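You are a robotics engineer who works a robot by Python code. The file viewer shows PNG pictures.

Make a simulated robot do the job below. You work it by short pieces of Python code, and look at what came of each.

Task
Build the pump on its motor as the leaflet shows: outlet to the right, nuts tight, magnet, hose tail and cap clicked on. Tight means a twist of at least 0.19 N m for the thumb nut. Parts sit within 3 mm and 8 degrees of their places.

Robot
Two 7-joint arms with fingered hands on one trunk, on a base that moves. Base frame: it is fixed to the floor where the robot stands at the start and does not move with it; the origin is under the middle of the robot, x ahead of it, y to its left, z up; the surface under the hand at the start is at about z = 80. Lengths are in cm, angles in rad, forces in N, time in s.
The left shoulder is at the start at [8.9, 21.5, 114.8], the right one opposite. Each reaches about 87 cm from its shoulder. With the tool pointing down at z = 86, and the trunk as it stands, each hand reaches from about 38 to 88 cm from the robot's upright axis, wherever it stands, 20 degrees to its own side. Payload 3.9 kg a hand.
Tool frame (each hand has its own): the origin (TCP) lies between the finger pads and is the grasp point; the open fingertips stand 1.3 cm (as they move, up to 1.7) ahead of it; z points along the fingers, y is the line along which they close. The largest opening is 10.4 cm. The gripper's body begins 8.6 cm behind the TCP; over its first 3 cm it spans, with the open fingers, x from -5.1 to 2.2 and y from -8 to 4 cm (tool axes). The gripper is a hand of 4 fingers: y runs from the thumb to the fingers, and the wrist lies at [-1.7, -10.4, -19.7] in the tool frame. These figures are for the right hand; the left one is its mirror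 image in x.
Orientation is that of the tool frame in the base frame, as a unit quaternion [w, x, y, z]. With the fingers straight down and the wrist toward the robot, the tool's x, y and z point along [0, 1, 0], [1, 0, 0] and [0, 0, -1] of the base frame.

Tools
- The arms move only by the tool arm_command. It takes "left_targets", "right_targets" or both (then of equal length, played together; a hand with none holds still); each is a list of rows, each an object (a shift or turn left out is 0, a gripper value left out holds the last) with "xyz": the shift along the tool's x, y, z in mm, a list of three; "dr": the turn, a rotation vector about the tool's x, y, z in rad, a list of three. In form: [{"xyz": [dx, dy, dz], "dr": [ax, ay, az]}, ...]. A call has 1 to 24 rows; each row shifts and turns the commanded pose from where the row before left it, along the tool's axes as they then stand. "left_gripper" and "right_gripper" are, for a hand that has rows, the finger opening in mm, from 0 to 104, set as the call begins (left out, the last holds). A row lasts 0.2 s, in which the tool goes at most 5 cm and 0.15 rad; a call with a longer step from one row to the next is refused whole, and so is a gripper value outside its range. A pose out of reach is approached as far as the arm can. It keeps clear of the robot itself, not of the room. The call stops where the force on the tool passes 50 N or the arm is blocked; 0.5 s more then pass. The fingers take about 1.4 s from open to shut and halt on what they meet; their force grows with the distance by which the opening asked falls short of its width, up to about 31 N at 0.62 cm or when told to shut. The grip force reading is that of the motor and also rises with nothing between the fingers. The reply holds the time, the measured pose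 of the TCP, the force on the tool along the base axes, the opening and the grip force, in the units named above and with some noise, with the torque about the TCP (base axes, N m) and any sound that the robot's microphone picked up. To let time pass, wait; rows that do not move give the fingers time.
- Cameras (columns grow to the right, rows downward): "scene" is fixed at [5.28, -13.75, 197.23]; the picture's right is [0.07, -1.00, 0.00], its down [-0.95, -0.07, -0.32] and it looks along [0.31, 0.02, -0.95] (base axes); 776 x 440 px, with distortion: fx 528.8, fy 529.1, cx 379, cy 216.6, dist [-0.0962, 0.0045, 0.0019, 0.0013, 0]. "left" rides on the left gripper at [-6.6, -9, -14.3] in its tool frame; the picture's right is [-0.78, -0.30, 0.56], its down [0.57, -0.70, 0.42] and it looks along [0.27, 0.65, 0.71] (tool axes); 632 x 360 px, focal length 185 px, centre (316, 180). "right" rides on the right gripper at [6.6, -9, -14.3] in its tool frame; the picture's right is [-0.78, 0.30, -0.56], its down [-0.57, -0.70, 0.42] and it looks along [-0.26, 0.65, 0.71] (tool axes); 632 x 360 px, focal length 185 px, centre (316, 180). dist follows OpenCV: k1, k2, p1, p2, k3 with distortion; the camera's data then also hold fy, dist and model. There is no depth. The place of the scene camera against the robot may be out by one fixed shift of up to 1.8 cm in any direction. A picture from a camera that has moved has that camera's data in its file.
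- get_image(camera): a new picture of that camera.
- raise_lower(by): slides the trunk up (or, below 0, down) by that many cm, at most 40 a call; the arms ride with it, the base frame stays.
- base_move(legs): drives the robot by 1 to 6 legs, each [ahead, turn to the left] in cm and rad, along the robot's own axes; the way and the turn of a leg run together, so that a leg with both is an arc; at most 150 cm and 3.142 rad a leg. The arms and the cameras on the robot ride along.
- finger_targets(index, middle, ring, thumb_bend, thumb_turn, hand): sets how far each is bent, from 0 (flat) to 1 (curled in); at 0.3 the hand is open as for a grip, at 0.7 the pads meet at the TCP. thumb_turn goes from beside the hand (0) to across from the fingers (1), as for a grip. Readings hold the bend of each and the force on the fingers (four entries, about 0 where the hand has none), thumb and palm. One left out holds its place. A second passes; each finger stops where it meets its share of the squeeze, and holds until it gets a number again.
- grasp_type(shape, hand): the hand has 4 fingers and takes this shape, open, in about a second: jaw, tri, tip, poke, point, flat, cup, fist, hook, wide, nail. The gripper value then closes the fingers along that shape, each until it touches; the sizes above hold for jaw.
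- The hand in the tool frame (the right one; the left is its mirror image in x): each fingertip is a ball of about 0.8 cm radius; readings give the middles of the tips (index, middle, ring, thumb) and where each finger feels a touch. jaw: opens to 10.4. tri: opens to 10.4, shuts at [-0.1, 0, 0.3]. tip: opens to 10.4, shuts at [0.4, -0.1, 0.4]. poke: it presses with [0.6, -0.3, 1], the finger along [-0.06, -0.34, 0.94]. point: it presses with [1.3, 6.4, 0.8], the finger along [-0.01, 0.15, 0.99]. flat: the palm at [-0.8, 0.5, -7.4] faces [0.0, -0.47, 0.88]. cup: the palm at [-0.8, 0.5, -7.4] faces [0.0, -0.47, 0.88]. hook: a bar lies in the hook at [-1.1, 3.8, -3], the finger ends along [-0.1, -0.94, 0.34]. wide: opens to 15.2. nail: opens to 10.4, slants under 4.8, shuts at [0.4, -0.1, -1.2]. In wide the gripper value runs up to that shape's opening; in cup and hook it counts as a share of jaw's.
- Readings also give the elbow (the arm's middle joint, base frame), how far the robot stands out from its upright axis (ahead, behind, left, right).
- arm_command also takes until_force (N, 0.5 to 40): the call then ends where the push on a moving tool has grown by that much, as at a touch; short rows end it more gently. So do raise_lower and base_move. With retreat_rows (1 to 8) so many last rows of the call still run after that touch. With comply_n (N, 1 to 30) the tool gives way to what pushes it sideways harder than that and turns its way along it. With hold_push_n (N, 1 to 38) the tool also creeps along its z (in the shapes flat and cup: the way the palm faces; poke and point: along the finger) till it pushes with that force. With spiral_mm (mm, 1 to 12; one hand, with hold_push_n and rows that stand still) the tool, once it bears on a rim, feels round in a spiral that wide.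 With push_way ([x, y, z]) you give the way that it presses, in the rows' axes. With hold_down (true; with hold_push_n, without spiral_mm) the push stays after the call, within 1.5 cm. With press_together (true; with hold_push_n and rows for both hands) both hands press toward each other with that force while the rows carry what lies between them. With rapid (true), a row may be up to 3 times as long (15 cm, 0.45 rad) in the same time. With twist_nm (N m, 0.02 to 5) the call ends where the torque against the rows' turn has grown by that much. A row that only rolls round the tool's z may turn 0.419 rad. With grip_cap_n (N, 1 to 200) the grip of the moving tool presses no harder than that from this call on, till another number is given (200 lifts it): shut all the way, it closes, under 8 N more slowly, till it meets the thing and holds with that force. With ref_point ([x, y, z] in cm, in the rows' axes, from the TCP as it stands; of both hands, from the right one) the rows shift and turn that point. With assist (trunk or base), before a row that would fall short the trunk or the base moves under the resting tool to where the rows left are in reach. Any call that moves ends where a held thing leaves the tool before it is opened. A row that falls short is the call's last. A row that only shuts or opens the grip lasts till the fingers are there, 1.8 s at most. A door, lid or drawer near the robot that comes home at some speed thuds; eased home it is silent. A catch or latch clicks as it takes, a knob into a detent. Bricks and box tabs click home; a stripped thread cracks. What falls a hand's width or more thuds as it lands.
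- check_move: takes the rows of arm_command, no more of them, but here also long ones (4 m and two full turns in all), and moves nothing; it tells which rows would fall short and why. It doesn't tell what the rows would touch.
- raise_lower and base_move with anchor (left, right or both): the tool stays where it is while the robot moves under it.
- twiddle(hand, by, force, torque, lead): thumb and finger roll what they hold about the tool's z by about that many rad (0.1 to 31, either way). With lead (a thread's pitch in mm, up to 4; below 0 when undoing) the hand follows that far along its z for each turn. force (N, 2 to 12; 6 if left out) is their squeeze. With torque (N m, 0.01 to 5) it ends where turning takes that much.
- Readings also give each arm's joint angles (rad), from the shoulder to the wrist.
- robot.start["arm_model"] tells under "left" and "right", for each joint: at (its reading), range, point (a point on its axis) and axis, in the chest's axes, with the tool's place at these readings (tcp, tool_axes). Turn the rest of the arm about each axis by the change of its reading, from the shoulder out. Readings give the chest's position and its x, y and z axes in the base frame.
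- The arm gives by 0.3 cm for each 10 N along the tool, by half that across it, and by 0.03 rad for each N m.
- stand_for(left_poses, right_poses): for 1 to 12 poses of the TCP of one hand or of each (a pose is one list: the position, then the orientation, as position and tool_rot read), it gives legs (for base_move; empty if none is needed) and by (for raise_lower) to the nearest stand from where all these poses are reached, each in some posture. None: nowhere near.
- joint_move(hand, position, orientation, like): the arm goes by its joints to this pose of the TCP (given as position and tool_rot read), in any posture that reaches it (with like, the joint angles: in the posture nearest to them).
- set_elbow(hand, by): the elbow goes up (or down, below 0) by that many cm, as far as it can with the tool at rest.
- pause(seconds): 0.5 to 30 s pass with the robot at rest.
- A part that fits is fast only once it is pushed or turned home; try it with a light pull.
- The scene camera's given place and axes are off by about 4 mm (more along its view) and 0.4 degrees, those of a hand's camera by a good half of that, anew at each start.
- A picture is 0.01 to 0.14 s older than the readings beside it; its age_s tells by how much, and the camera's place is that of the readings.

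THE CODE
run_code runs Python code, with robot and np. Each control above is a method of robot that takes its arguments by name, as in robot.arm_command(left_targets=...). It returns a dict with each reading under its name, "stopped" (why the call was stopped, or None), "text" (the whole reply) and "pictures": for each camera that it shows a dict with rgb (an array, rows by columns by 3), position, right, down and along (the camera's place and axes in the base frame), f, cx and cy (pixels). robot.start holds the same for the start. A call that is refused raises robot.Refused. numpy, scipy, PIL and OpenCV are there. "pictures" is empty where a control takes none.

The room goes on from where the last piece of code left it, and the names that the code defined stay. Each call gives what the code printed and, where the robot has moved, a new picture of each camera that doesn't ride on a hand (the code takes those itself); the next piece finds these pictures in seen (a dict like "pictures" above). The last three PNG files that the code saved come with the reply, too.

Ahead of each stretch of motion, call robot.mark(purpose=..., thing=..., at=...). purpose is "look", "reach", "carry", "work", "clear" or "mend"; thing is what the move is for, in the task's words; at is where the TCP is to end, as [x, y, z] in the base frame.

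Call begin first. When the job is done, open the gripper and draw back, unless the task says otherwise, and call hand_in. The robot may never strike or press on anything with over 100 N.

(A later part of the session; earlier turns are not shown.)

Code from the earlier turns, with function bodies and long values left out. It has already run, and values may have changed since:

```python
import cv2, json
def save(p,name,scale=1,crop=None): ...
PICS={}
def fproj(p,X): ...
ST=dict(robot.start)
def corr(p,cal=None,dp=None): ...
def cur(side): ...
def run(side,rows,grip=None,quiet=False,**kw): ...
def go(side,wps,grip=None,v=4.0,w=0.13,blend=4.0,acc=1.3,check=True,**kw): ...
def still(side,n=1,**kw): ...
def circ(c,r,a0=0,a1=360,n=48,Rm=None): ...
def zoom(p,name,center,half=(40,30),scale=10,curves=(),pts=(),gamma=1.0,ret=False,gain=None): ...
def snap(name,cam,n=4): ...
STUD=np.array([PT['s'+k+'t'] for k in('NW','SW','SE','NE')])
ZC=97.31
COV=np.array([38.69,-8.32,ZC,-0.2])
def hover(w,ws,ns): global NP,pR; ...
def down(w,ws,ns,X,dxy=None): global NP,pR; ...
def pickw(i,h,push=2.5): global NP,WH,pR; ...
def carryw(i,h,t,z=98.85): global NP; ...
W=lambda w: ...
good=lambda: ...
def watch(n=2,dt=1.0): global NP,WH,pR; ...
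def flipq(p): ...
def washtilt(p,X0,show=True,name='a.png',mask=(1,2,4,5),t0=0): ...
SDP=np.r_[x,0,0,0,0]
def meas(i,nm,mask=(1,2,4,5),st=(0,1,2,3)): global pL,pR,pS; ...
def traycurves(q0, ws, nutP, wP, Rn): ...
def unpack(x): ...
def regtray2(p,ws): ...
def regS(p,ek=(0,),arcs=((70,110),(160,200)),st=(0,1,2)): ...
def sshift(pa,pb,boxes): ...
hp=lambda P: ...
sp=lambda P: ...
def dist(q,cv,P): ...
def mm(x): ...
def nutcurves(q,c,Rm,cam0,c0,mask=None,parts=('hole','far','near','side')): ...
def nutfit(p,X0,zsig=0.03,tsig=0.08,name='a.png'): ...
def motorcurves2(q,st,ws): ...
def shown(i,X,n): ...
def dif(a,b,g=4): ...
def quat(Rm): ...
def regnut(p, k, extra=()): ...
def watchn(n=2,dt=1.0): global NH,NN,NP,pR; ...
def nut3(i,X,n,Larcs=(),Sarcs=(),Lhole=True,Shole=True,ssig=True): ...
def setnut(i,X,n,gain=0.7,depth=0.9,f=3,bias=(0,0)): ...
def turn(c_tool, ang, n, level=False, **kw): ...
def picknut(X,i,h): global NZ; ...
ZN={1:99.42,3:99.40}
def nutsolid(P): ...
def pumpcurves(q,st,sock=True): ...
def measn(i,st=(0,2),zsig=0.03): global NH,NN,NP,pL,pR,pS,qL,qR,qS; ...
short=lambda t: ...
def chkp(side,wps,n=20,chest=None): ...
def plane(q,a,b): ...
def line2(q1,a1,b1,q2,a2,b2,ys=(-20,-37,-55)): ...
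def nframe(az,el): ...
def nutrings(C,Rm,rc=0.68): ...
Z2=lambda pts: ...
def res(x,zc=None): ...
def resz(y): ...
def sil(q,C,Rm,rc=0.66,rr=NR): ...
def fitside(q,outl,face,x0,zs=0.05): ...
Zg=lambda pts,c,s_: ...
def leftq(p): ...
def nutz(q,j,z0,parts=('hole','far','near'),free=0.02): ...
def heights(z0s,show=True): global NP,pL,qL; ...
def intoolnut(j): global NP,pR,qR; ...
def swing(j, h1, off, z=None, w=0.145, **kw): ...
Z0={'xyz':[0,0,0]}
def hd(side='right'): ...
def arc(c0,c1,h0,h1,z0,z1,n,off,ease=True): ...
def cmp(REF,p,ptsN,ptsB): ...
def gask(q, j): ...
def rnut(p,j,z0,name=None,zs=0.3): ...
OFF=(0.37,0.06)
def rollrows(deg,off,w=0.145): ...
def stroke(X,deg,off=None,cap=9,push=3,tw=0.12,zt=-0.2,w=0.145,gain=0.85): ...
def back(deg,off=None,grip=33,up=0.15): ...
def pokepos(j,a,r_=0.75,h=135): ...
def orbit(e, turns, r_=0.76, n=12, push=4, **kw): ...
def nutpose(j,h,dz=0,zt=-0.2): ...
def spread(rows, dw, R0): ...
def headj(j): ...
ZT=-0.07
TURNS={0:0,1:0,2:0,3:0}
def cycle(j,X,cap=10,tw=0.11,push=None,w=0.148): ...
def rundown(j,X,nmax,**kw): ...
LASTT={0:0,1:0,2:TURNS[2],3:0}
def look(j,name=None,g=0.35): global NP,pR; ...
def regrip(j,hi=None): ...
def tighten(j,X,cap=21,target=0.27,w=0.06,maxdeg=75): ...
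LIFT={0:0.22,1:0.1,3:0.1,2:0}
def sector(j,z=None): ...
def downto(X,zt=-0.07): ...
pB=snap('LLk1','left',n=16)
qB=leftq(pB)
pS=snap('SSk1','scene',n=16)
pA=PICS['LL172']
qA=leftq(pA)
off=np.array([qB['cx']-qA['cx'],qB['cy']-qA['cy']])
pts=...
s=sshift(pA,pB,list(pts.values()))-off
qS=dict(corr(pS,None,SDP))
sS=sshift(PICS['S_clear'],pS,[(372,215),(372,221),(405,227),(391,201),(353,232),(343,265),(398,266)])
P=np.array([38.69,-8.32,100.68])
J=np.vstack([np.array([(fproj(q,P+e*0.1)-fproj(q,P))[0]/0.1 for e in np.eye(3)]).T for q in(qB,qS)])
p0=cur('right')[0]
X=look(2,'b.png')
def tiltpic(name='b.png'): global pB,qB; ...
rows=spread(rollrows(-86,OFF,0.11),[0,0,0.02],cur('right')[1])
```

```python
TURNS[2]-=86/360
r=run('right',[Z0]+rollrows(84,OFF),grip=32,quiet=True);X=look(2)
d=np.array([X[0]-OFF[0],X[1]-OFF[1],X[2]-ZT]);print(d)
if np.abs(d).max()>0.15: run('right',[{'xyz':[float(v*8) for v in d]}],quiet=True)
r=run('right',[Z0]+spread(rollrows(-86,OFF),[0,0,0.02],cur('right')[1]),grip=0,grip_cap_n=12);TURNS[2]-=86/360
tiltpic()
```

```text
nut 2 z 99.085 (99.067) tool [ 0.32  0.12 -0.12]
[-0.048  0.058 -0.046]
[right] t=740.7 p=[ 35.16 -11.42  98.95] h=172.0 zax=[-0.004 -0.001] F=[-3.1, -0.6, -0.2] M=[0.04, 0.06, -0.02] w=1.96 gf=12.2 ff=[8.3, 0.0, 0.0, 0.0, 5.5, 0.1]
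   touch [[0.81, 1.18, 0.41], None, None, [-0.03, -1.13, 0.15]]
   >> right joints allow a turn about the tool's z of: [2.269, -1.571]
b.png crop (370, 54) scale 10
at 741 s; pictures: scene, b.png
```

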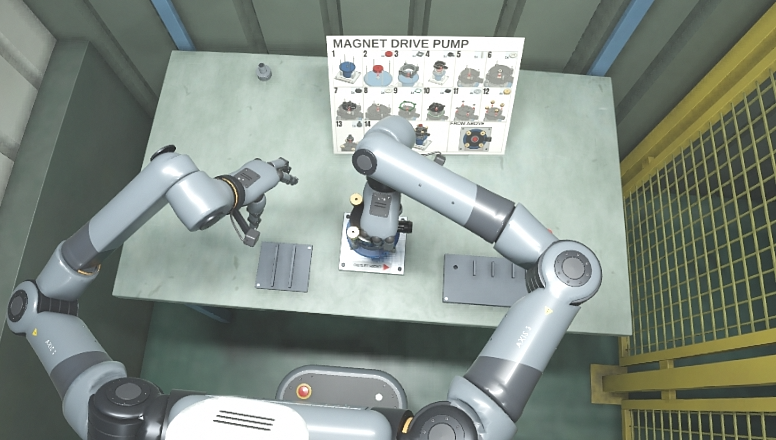

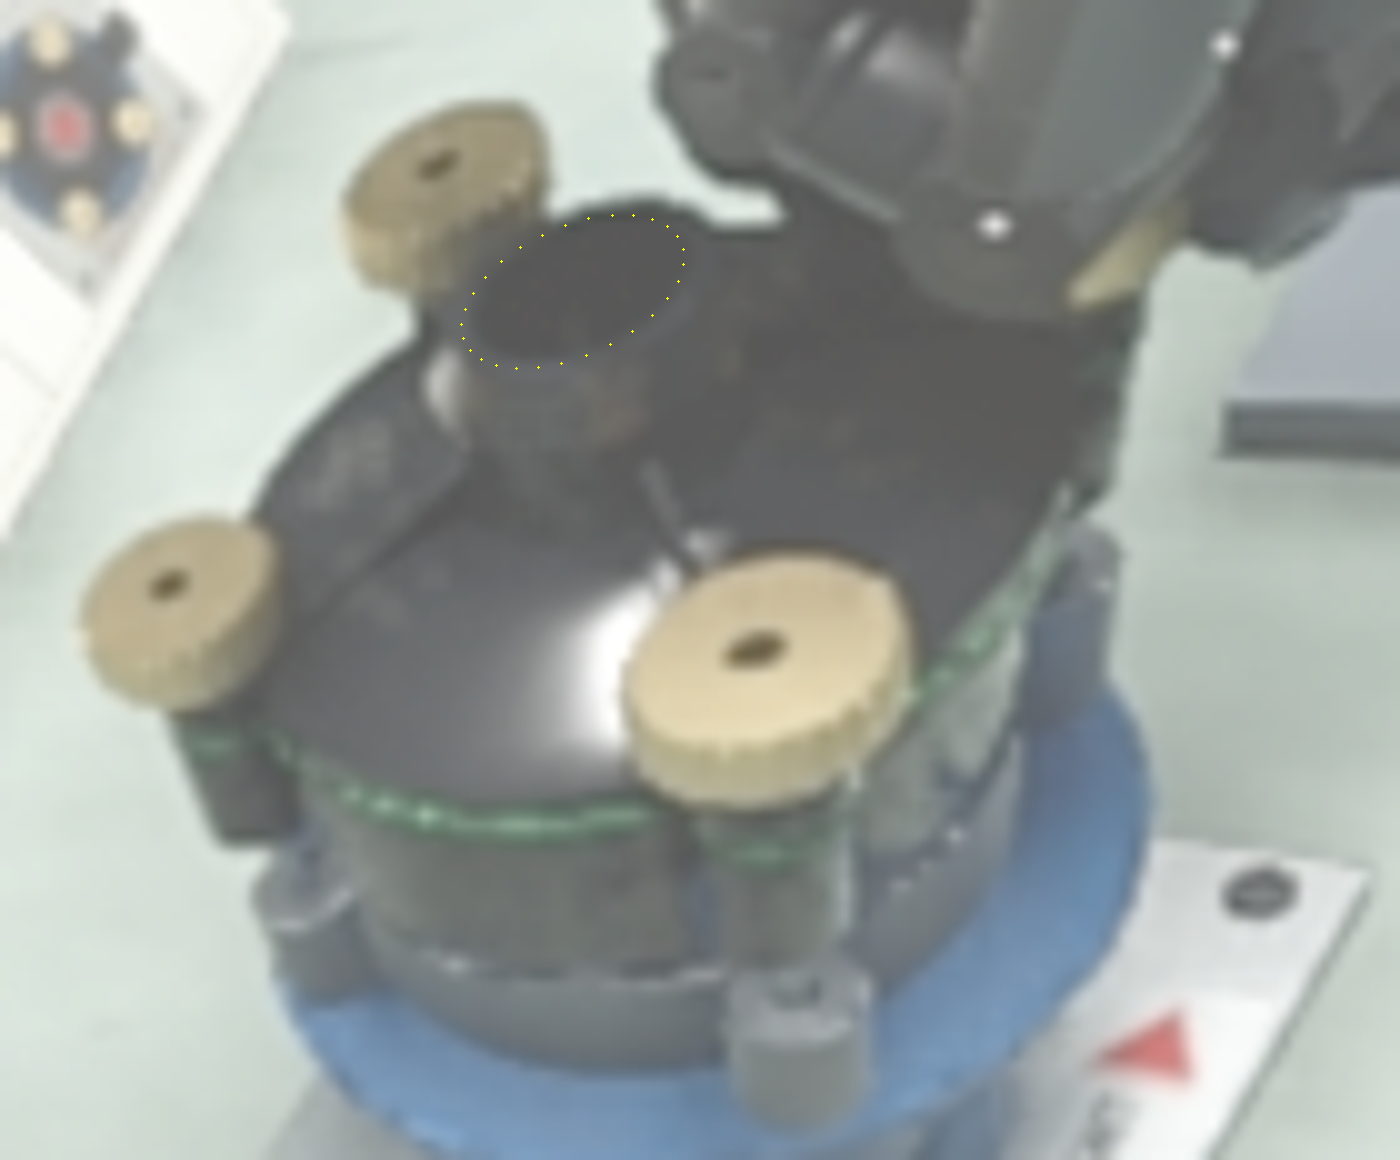

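```python
def sbs(keys,c,half,scale,name='a.png',curves=()):
    ims=[]
    for k in keys:
        q=leftq(PICS[k]);d=np.array([q['cx']-316,q['cy']-180.5]);im=cv2.warpAffine(q['rgb'],np.array([[1,0,-d[0]],[0,1,-d[1]]]),(632,360),flags=cv2.INTER_CUBIC);q2=dict(q,rgb=im,cx=316,cy=180.5)
        ims.append(zoom(q2,'',c,half=half,scale=scale,gamma=0.6,ret=True,curves=curves))
    save(np.hstack(ims),name)
sbs(['LL172','LLk1','LLk'],(402,128),(22,32),11,curves=[circ([*STUD[0][:2],z],0.745,n=16) for z in(93.5,96.5)])
pS=snap('SSk2','scene',n=16)
save(np.hstack([zoom(p,'',(375,228),half=(44,42),scale=8,gamma=0.7,ret=True) for p in(PICS['S_clear'],pS)]),'c.png')
```

```text
crop (380, 96) scale 11
crop (380, 96) scale 11
crop (380, 96) scale 11
crop (331, 186) scale 8
crop (331, 186) scale 8
at 741 s; pictures: a.png, c.png
```

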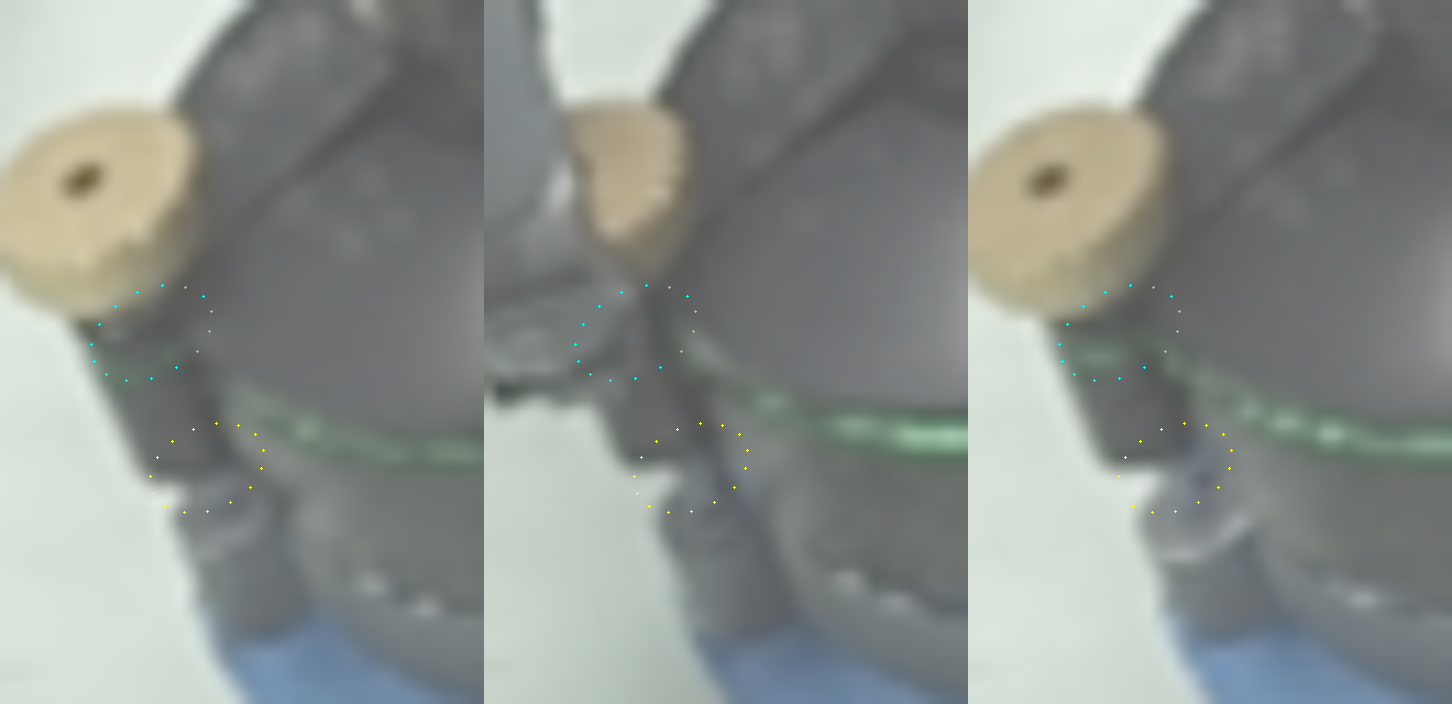

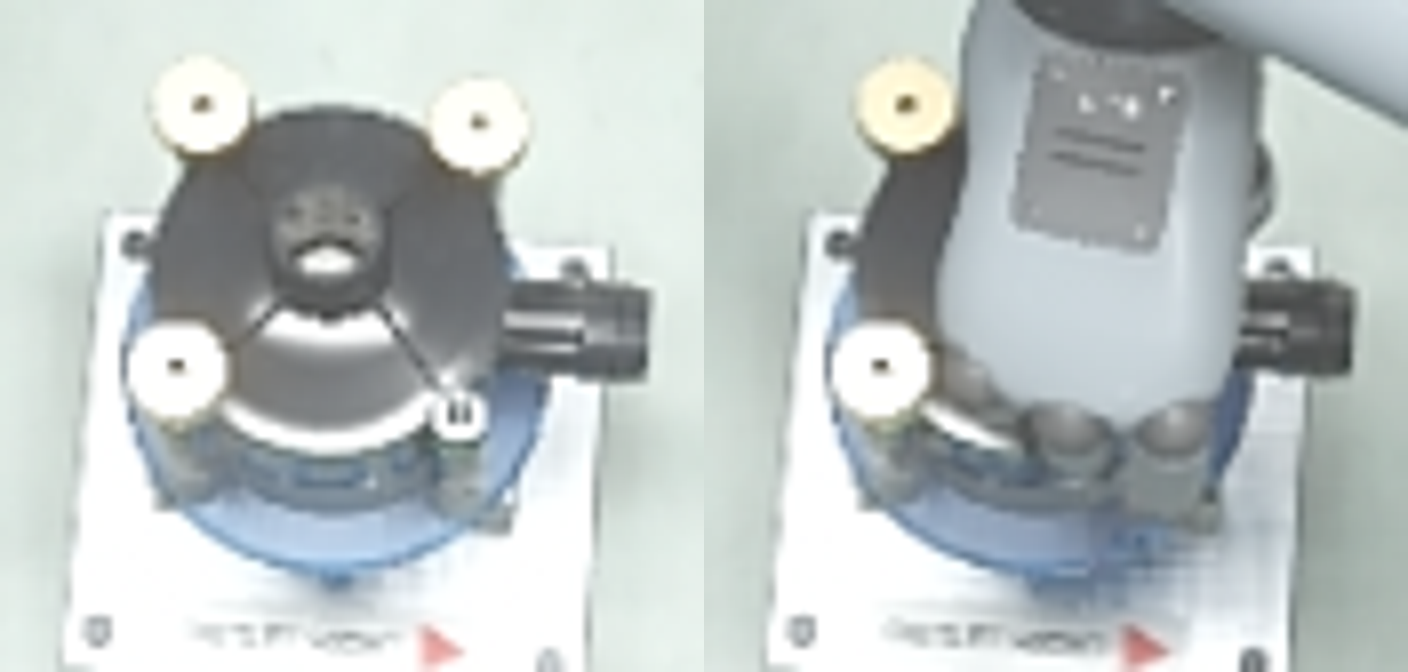

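```python
ZN[2]=99.09;LIFT.update({0:0.1,1:0.05,3:0.05});LASTT[2]=TURNS[2];print(sector(0))
robot.mark(purpose='reach',thing='thumb nut (far left)',at=list(nutpose(0,178)[:3]))
r=still('right',1,grip=33,quiet=True);p0=cur('right')[0]
w0=nutpose(0,178,3.8);w1=nutpose(0,178,1.9)
r=go('right',[(p0[0],p0[1],103.1,172),(w0[0]+0.15,w0[1]+0.15,w0[2],178),(w1[0]+0.15,w1[1]+0.15,w1[2],178)],v=2.0,w=0.14,acc=0.8,blend=1.0)
X=look(0);r=downto(X);X=look(0,'a.png')
robot.mark(purpose='work',thing='thumb nut (far left, run down)',at=list(nutpose(0,100,-0.3)[:3]))
if ST['right_wrist_force'][2]<2:
    r,X=rundown(0,X,4)
    if X is not None: X=look(0,'a.png')
tiltpic()
```

```text
(71, 180)
[right] t=744.9 p=[ 42.26  -4.49 100.95] h=177.7 zax=[-0.003  0.001] F=[-0.1, 1.5, 0.2] M=[-0.01, 0.01, 0.01] w=3.38 gf=0.0 ff=[0.0, 0.1, 0.0, 0.1, 0.0, 0.1]
   >> right joints allow a turn about the tool's z of: [4.538, -1.222]
   nut 0 z 99.355 (99.363) tool [0.35 0.32 1.58]
[right] t=746.3 p=[41.98 -4.42 99.31] h=177.8 zax=[-0.004  0.001] F=[-0.2, -0.4, 0.5] M=[-0.02, 0.02, 0.0] w=3.38 gf=0.0 ff=[0.0, 0.0, 0.0, 0.1, 0.0, 0.0]
   >> right joints allow a turn about the tool's z of: [4.538, -1.222]
a.png crop (235, 185) scale 9
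   nut 0 z 99.365 (99.364) tool [ 0.36 -0.03 -0.09]
stroke 178->72 t=3.9 F [5.0, -2.2, 0.5] Mz 0.02 ff [ 8.2 10.4] turns 0.46  
   nut 0 z 99.361 (99.346) tool [ 0.44 -0.04 -0.02]
   back t=4.7 F [0.3, -0.3, -0.8] h 177
stroke 177->73 t=4.0 F [5.7, 1.2, -1.2] Mz -0.02 ff [9.4 9.6] turns 0.75  
   nut 0 z 99.387 (99.343) tool [ 0.36 -0.06 -0.08]
   back t=5.1 F [-0.6, -0.7, 0.4] h 176
stroke 176->73 t=4.0 F [1.9, 2.5, 0.5] Mz -0.01 ff [9.9 7.9] turns 1.03  
   nut 0 z 99.311 (99.315) tool [ 0.25 -0.03 -0.07]
   back t=4.3 F [-0.4, 1.7, -0.4] h 176
stroke 176->75 t=4.2 F [1.5, -0.6, 0.4] Mz 0.02 ff [8.7 9.3] turns 1.31  
   nut 0 z 99.320 (99.300) tool [ 0.36  0.03 -0.01]
   back t=4.0 F [-0.5, -0.5, 0.4] h 175
a.png crop (235, 185) scale 9
   nut 0 z 99.322 (99.308) tool [ 0.36  0.03 -0.01]
b.png crop (370, 54) scale 10
at 780 s; pictures: scene, a.png, b.png
```

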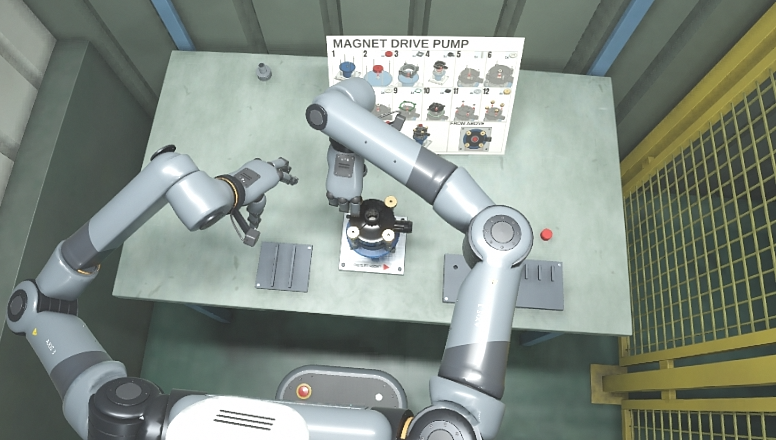

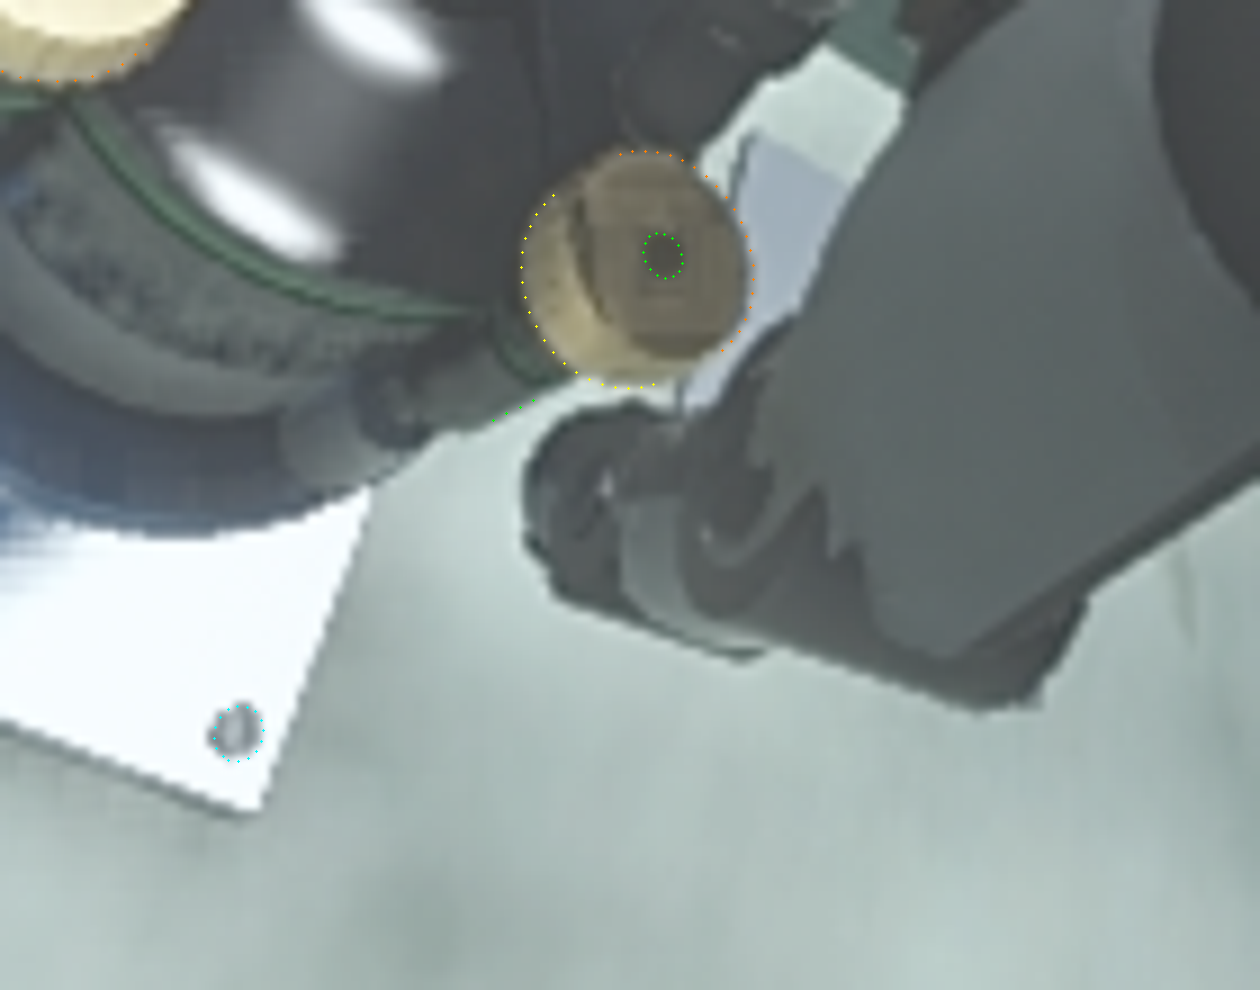

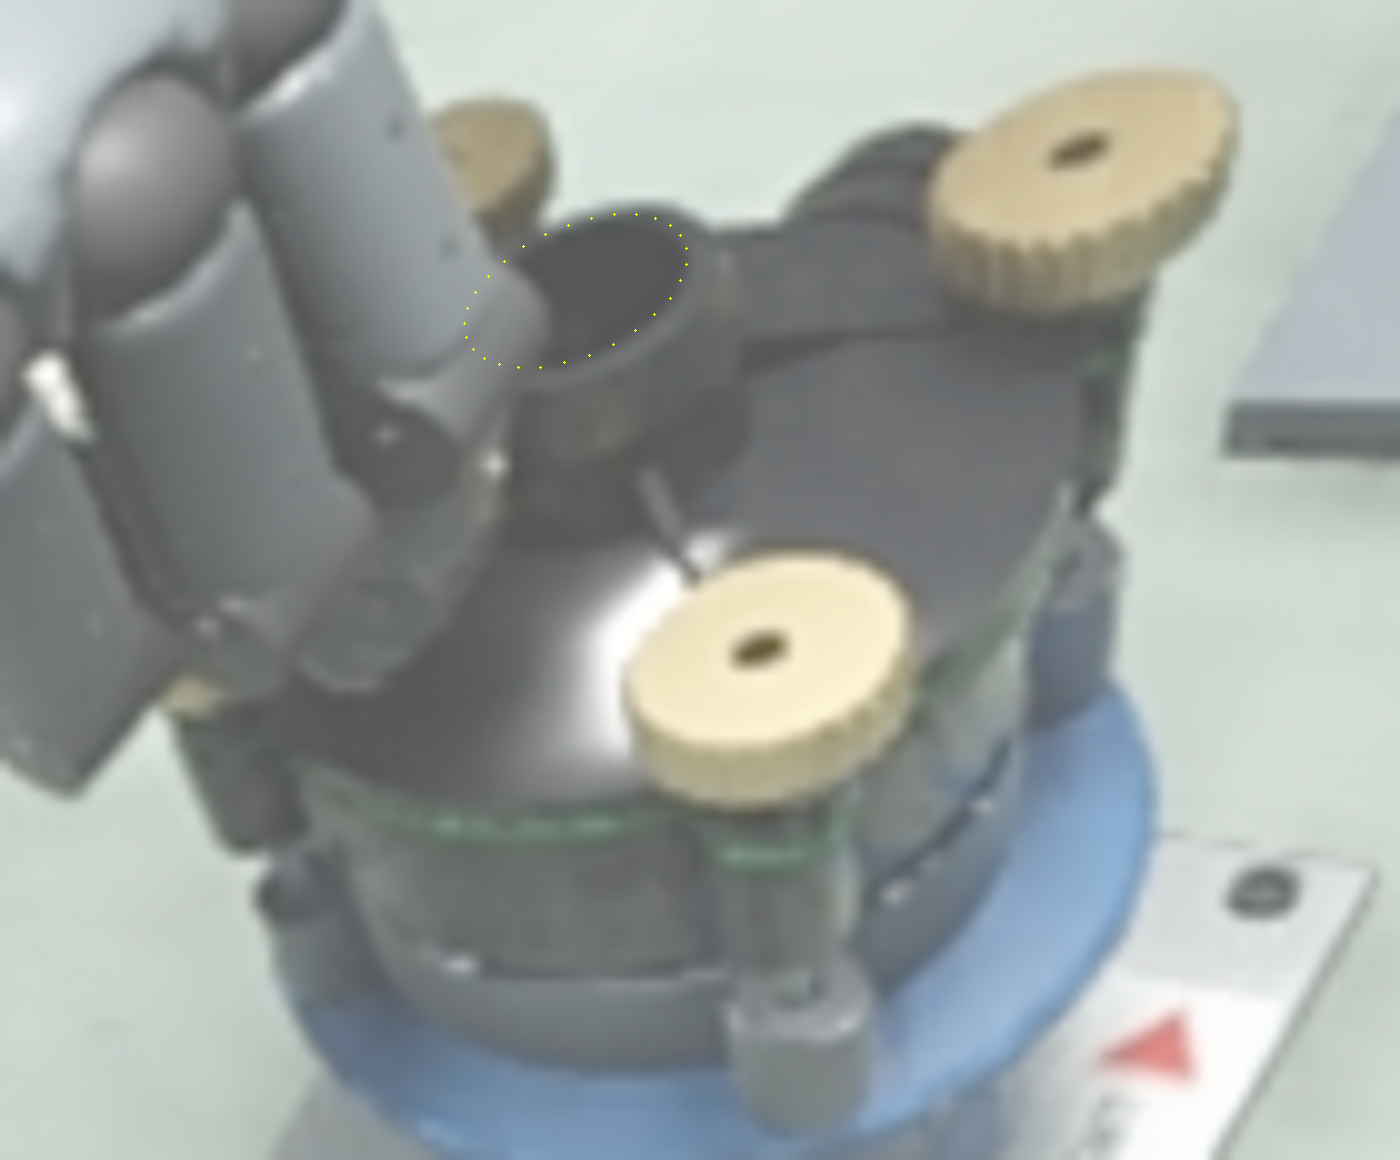

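```python
LIFT.update({0:0.03,1:0.0,3:0.0})
r,X=rundown(0,X,6)
if X is not None: X=look(0,'a.png')
```

```text
stroke 175->72 t=4.0 F [0.9, -1.2, 0.7] Mz 0.04 ff [7.9 8.7] turns 1.60  
   nut 0 z 99.260 (99.274) tool [0.29 0.   0.  ]
   back t=4.2 F [0.3, 0.2, -0.1] h 178
stroke 178->73 t=4.0 F [3.1, 0.6, -0.6] Mz 0.02 ff [9.  8.5] turns 1.89  
   nut 0 z 99.248 (99.248) tool [ 0.21  0.03 -0.13]
   back t=4.3 F [-0.1, -0.5, 0.6] h 176
stroke 176->74 t=4.0 F [2.2, 0.6, -0.1] Mz 0.0 ff [9.5 9.9] turns 2.17  
   nut 0 z 99.227 (99.224) tool [ 0.21 -0.09 -0.07]
   back t=4.1 F [0.5, 0.0, -1.1] h 175
stroke 175->76 t=3.9 F [-0.9, 1.1, 0.8] Mz -0.01 ff [5.4 4. ] turns 2.45  
   nut 0 z 99.246 (99.216) tool [ 0.3   0.03 -0.12]
   back t=4.0 F [0.1, 0.3, 0.5] h 174
stroke 174->77 t=3.7 F [1.5, -1.3, 0.2] Mz 0.02 ff [9.  9.6] turns 2.72  
   nut 0 z 99.191 (99.191) tool [ 0.28  0.03 -0.04]
   back t=4.1 F [-0.4, -0.7, 0.2] h 173
stroke 173->78 t=3.8 F [2.1, 1.7, -0.2] Mz 0.07 ff [9.2 8.3] turns 2.98  
   nut 0 z 99.144 (99.159) tool [ 0.32  0.01 -0.05]
   back t=4.1 F [-0.3, 0.1, 0.4] h 172
a.png crop (235, 185) scale 9
   nut 0 z 99.146 (99.155) tool [ 0.32  0.01 -0.05]
at 829 s; pictures: scene, a.png
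```

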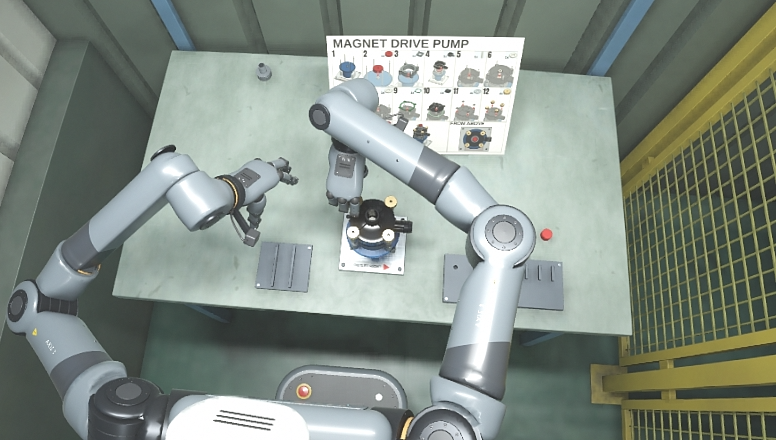

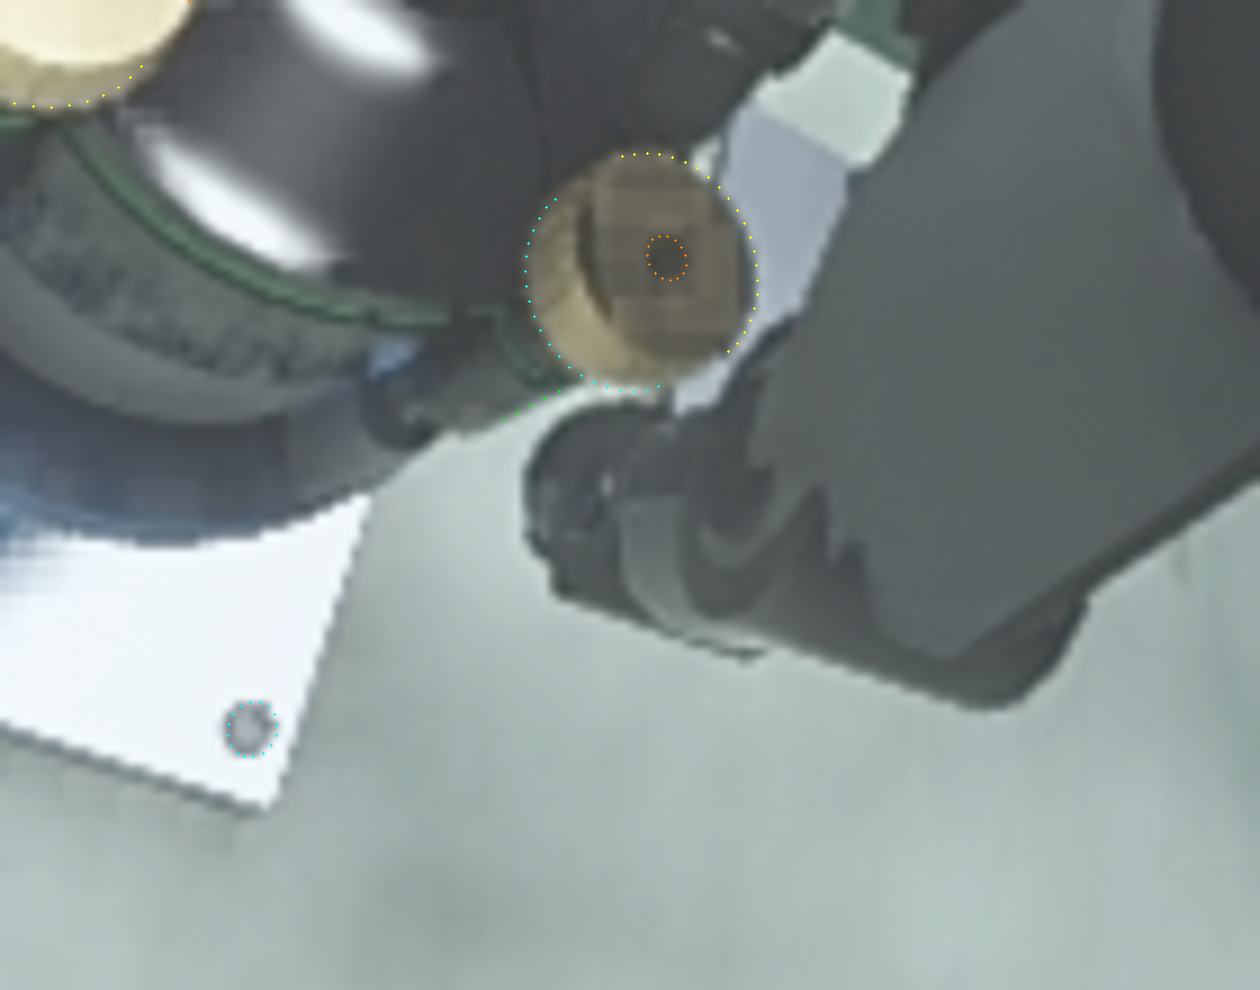

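```python
for k in range(4):
    r,X=cycle(0,X,tw=0.10)
    if X is None or ZN[0]<99.06:break
tiltpic()
```

```text
stroke 172->80 t=3.6 F [1.2, 1.8, -0.1] Mz 0.03 ff [9.8 8. ] turns 3.24  
   nut 0 z 99.120 (99.128) tool [0.23 0.04 0.02]
   back t=3.9 F [0.5, 0.9, -0.1] h 170
stroke 170->81 t=3.7 F [1.8, 1.6, 2.0] Mz 0.03 ff [10.9  9.6] turns 3.48  
   nut 0 z 99.147 (99.120) tool [ 0.28 -0.07 -0.2 ]
   back t=3.8 F [0.1, -0.2, 1.0] h 169
stroke 169->81 t=3.8 F [-1.4, 0.2, -0.1] Mz 0.0 ff [9.  8.7] turns 3.72  
   nut 0 z 99.070 (99.088) tool [ 0.31  0.04 -0.05]
   back t=3.9 F [0.1, 0.1, -0.2] h 168
stroke 168->83 t=3.4 F [2.1, 0.2, -0.1] Mz 0.05 ff [8.5 8.3] turns 3.96  
   nut 0 z 99.079 (99.071) tool [ 0.27 -0.01 -0.05]
   back t=3.7 F [-1.4, -0.5, 0.0] h 167
b.png crop (370, 54) scale 10
at 858 s; pictures: scene, b.png
```

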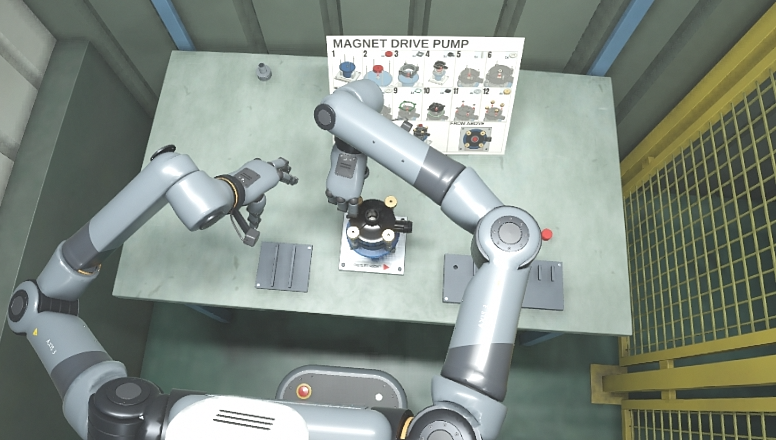

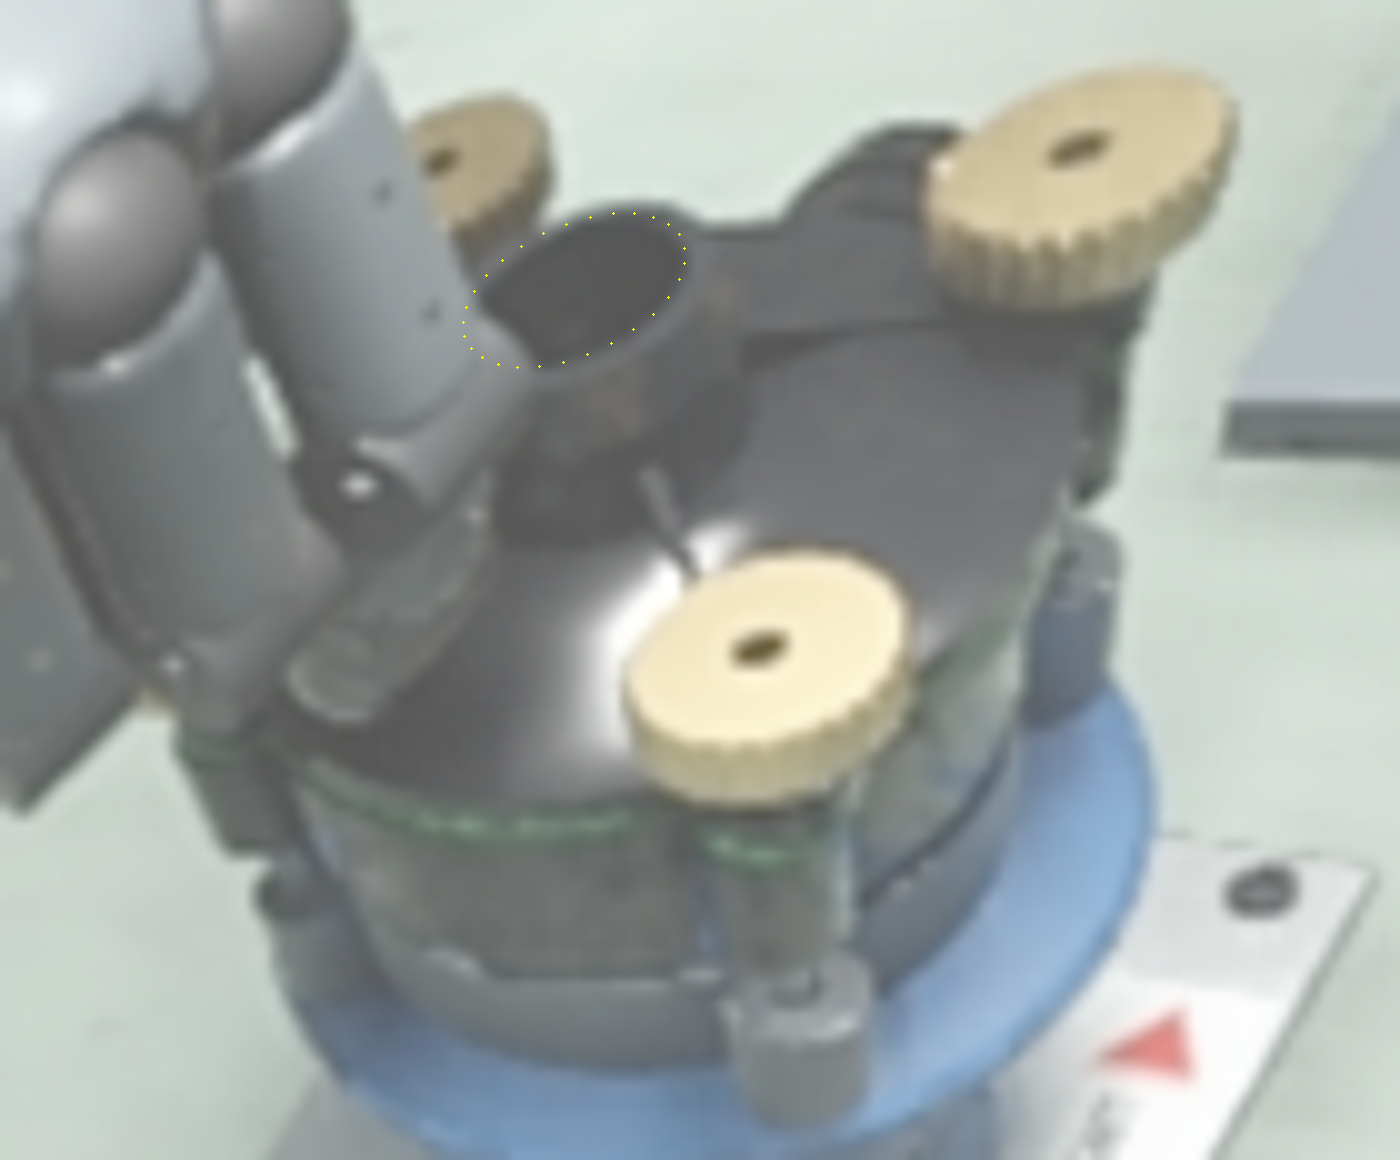

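```python
for k in range(4):
    r,X=cycle(0,X,tw=0.10)
    if X is None:break
tiltpic()
```

```text
stroke 167->84 t=3.5 F [0.7, 0.4, -0.6] Mz 0.07 ff [8.9 8.7] turns 4.19  
   nut 0 z 99.068 (99.057) tool [ 0.28 -0.04 -0.09]
   back t=3.6 F [0.8, 0.2, -0.4] h 167
stroke 167->84 t=3.6 F [0.4, 2.2, 0.5] Mz 0.07 ff [11.6  9.4] turns 4.42  
   nut 0 z 99.030 (99.034) tool [ 0.22 -0.03 -0.02]
   back t=3.7 F [0.8, 0.1, -0.4] h 167
stroke 167->144 t=2.3 F [0.3, 2.0, -0.1] Mz 0.14 ff [11.2 11.2] turns 4.49 stopped in row 6 (right hand): the torque grew by the amount asked; the commanded pose is now the measured one 
b.png crop (370, 54) scale 10
at 875 s; pictures: scene, b.png
```

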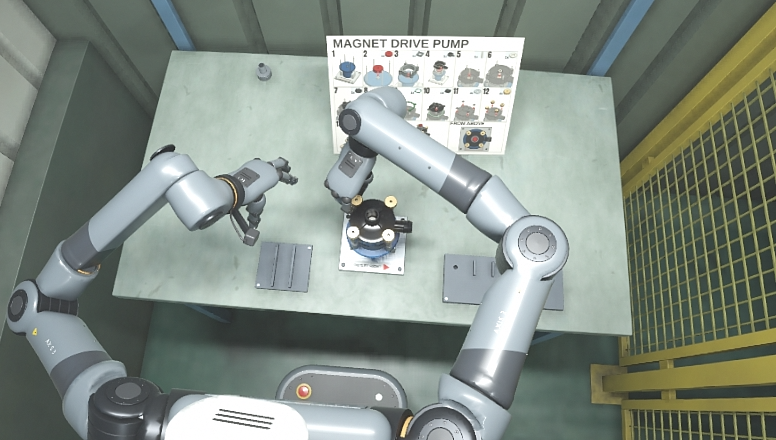

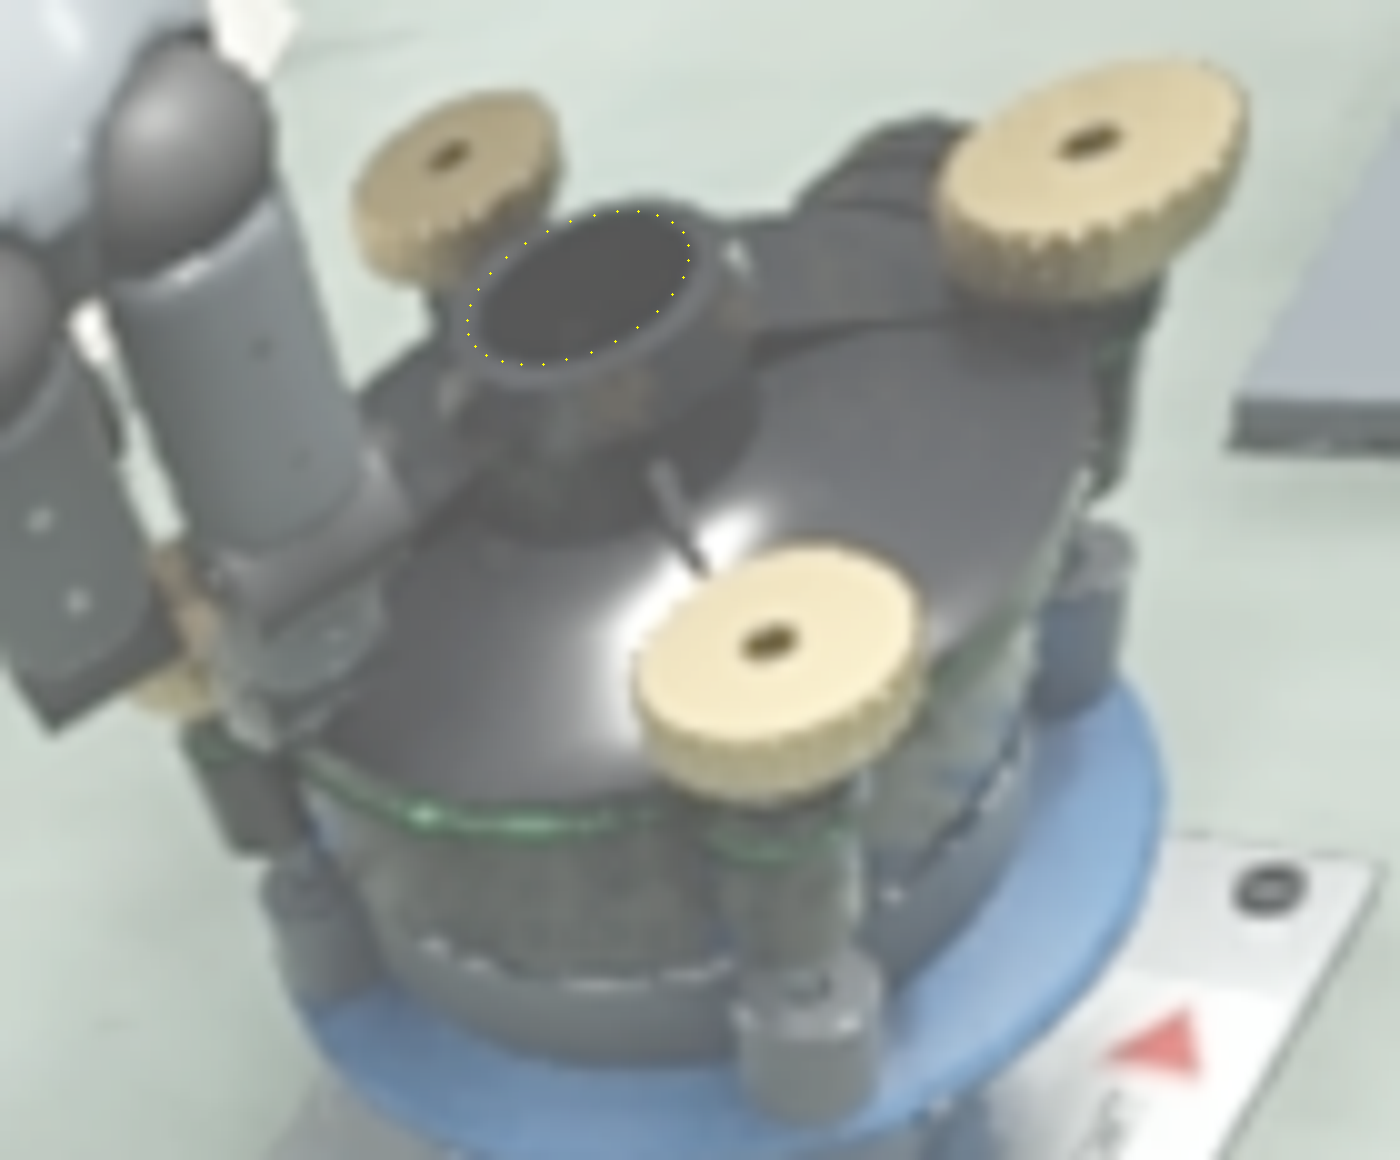

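```python
ZN[0]=99.03;LIFT.update({0:0,1:0,3:0});print(sector(3),sector(1))
for j in(3,1):
    for lo in(-20,-12,-5):
        print(j,lo,chkp('right',[nutpose(0,140,3.8),nutpose(j,90,3.6),nutpose(j,90,0),nutpose(j,60,0),nutpose(j,30,0),nutpose(j,lo,0)]))
```

```text
(-19, 90) (-22, 93)
3 -20 OK
3 -12 OK
3 -5 OK
1 -20 OK
1 -12 OK
1 -5 OK
at 875 s; pictures: scene
```

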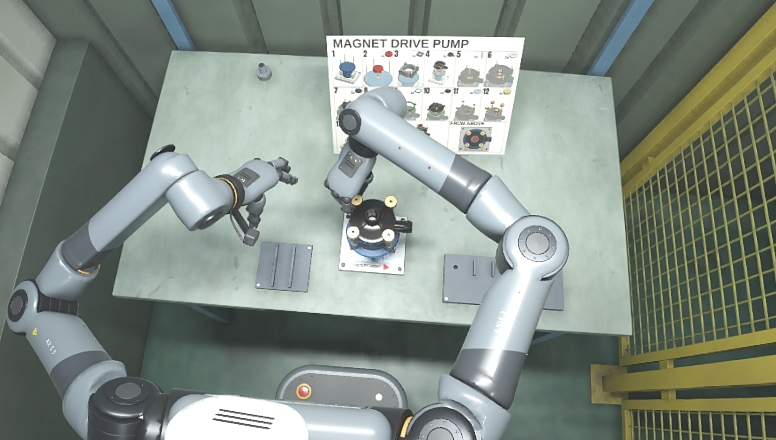

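```python
def tonut(j,h,dxy=(0,0),grip=33):
    robot.mark(purpose='reach',thing='thumb nut',at=list(nutpose(j,h)[:3]))
    r=still('right',1,grip=grip,quiet=True);p0=cur('right')[0];h0=hd();h0=h+(h0-h+180)%360-180
    w=nutpose(j,h,1.9);x,y=w[0]+dxy[0],w[1]+dxy[1]
    r=go('right',[(p0[0],p0[1],103.1,h0+np.clip(h-h0,-6,6)),(x,y,103.1,h),(x,y,w[2],h)],v=2.0,w=0.14,acc=0.8,blend=1.0)
    X=look(j);r=downto(X);return look(j,'a.png')
X=tonut(3,88,(0.1,0))
robot.mark(purpose='work',thing='thumb nut (far right, run down)',at=list(nutpose(3,20,-0.3)[:3]))
if ST['right_wrist_force'][2]<2:
    r,X=rundown(3,X,1,push=2.5)
    if X is not None: r,X=rundown(3,X,3)
    if X is not None: X=look(3,'b.png')
```

```text
[right] t=879.2 p=[ 42.51 -11.7  101.17] h=88.1 zax=[0.001 0.004] F=[-0.1, 0.2, 0.2] M=[0.0, -0.04, 0.02] w=3.41 gf=0.1 ff=[0.0, 0.0, 0.1, 0.1, 0.1, 0.0]
   >> right joints allow a turn about the tool's z of: [3.142, -2.618]
   nut 3 z 99.389 (99.383) tool [ 0.38 -0.14  1.69]
[right] t=880.7 p=[ 42.48 -11.95  99.44] h=88.2 zax=[0.002 0.003] F=[0.7, -0.3, 0.5] M=[0.01, -0.03, -0.02] w=3.41 gf=0.0 ff=[0.0, 0.1, 0.0, 0.1, 0.0, 0.0]
   >> right joints allow a turn about the tool's z of: [3.142, -2.618]
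a.png crop (235, 185) scale 9
   nut 3 z 99.381 (99.382) tool [ 0.33  0.08 -0.02]
stroke 88->-19 t=4.6 F [-0.7, -1.7, 2.6] Mz 0.02 ff [ 9.2 10. ] turns 0.30  
   nut 3 z 99.364 (99.358) tool [ 0.39  0.05 -0.15]
   back t=4.3 F [0.9, 0.6, -0.5] h 90
stroke 90->-19 t=4.2 F [0.7, -1.5, 0.1] Mz 0.01 ff [9.7 8.4] turns 0.60  
   nut 3 z 99.335 (99.333) tool [ 0.36  0.05 -0.1 ]
   back t=4.2 F [-0.2, 0.6, -0.1] h 91
stroke 91->-19 t=4.2 F [-0.5, -0.2, -0.8] Mz 0.06 ff [8.4 9.2] turns 0.91  
   nut 3 z 99.315 (99.309) tool [ 0.28  0.01 -0.01]
   back t=4.4 F [-0.1, 0.2, -0.1] h 90
stroke 90->-19 t=4.2 F [0.6, -0.7, 1.0] Mz 0.02 ff [10.7  9.3] turns 1.21  
   nut 3 z 99.289 (99.284) tool [ 0.26 -0.06 -0.07]
   back t=4.3 F [-0.5, 0.3, 0.4] h 90
b.png crop (235, 185) scale 9
   nut 3 z 99.294 (99.288) tool [ 0.27 -0.06 -0.07]
at 915 s; pictures: scene, a.png, b.png
```

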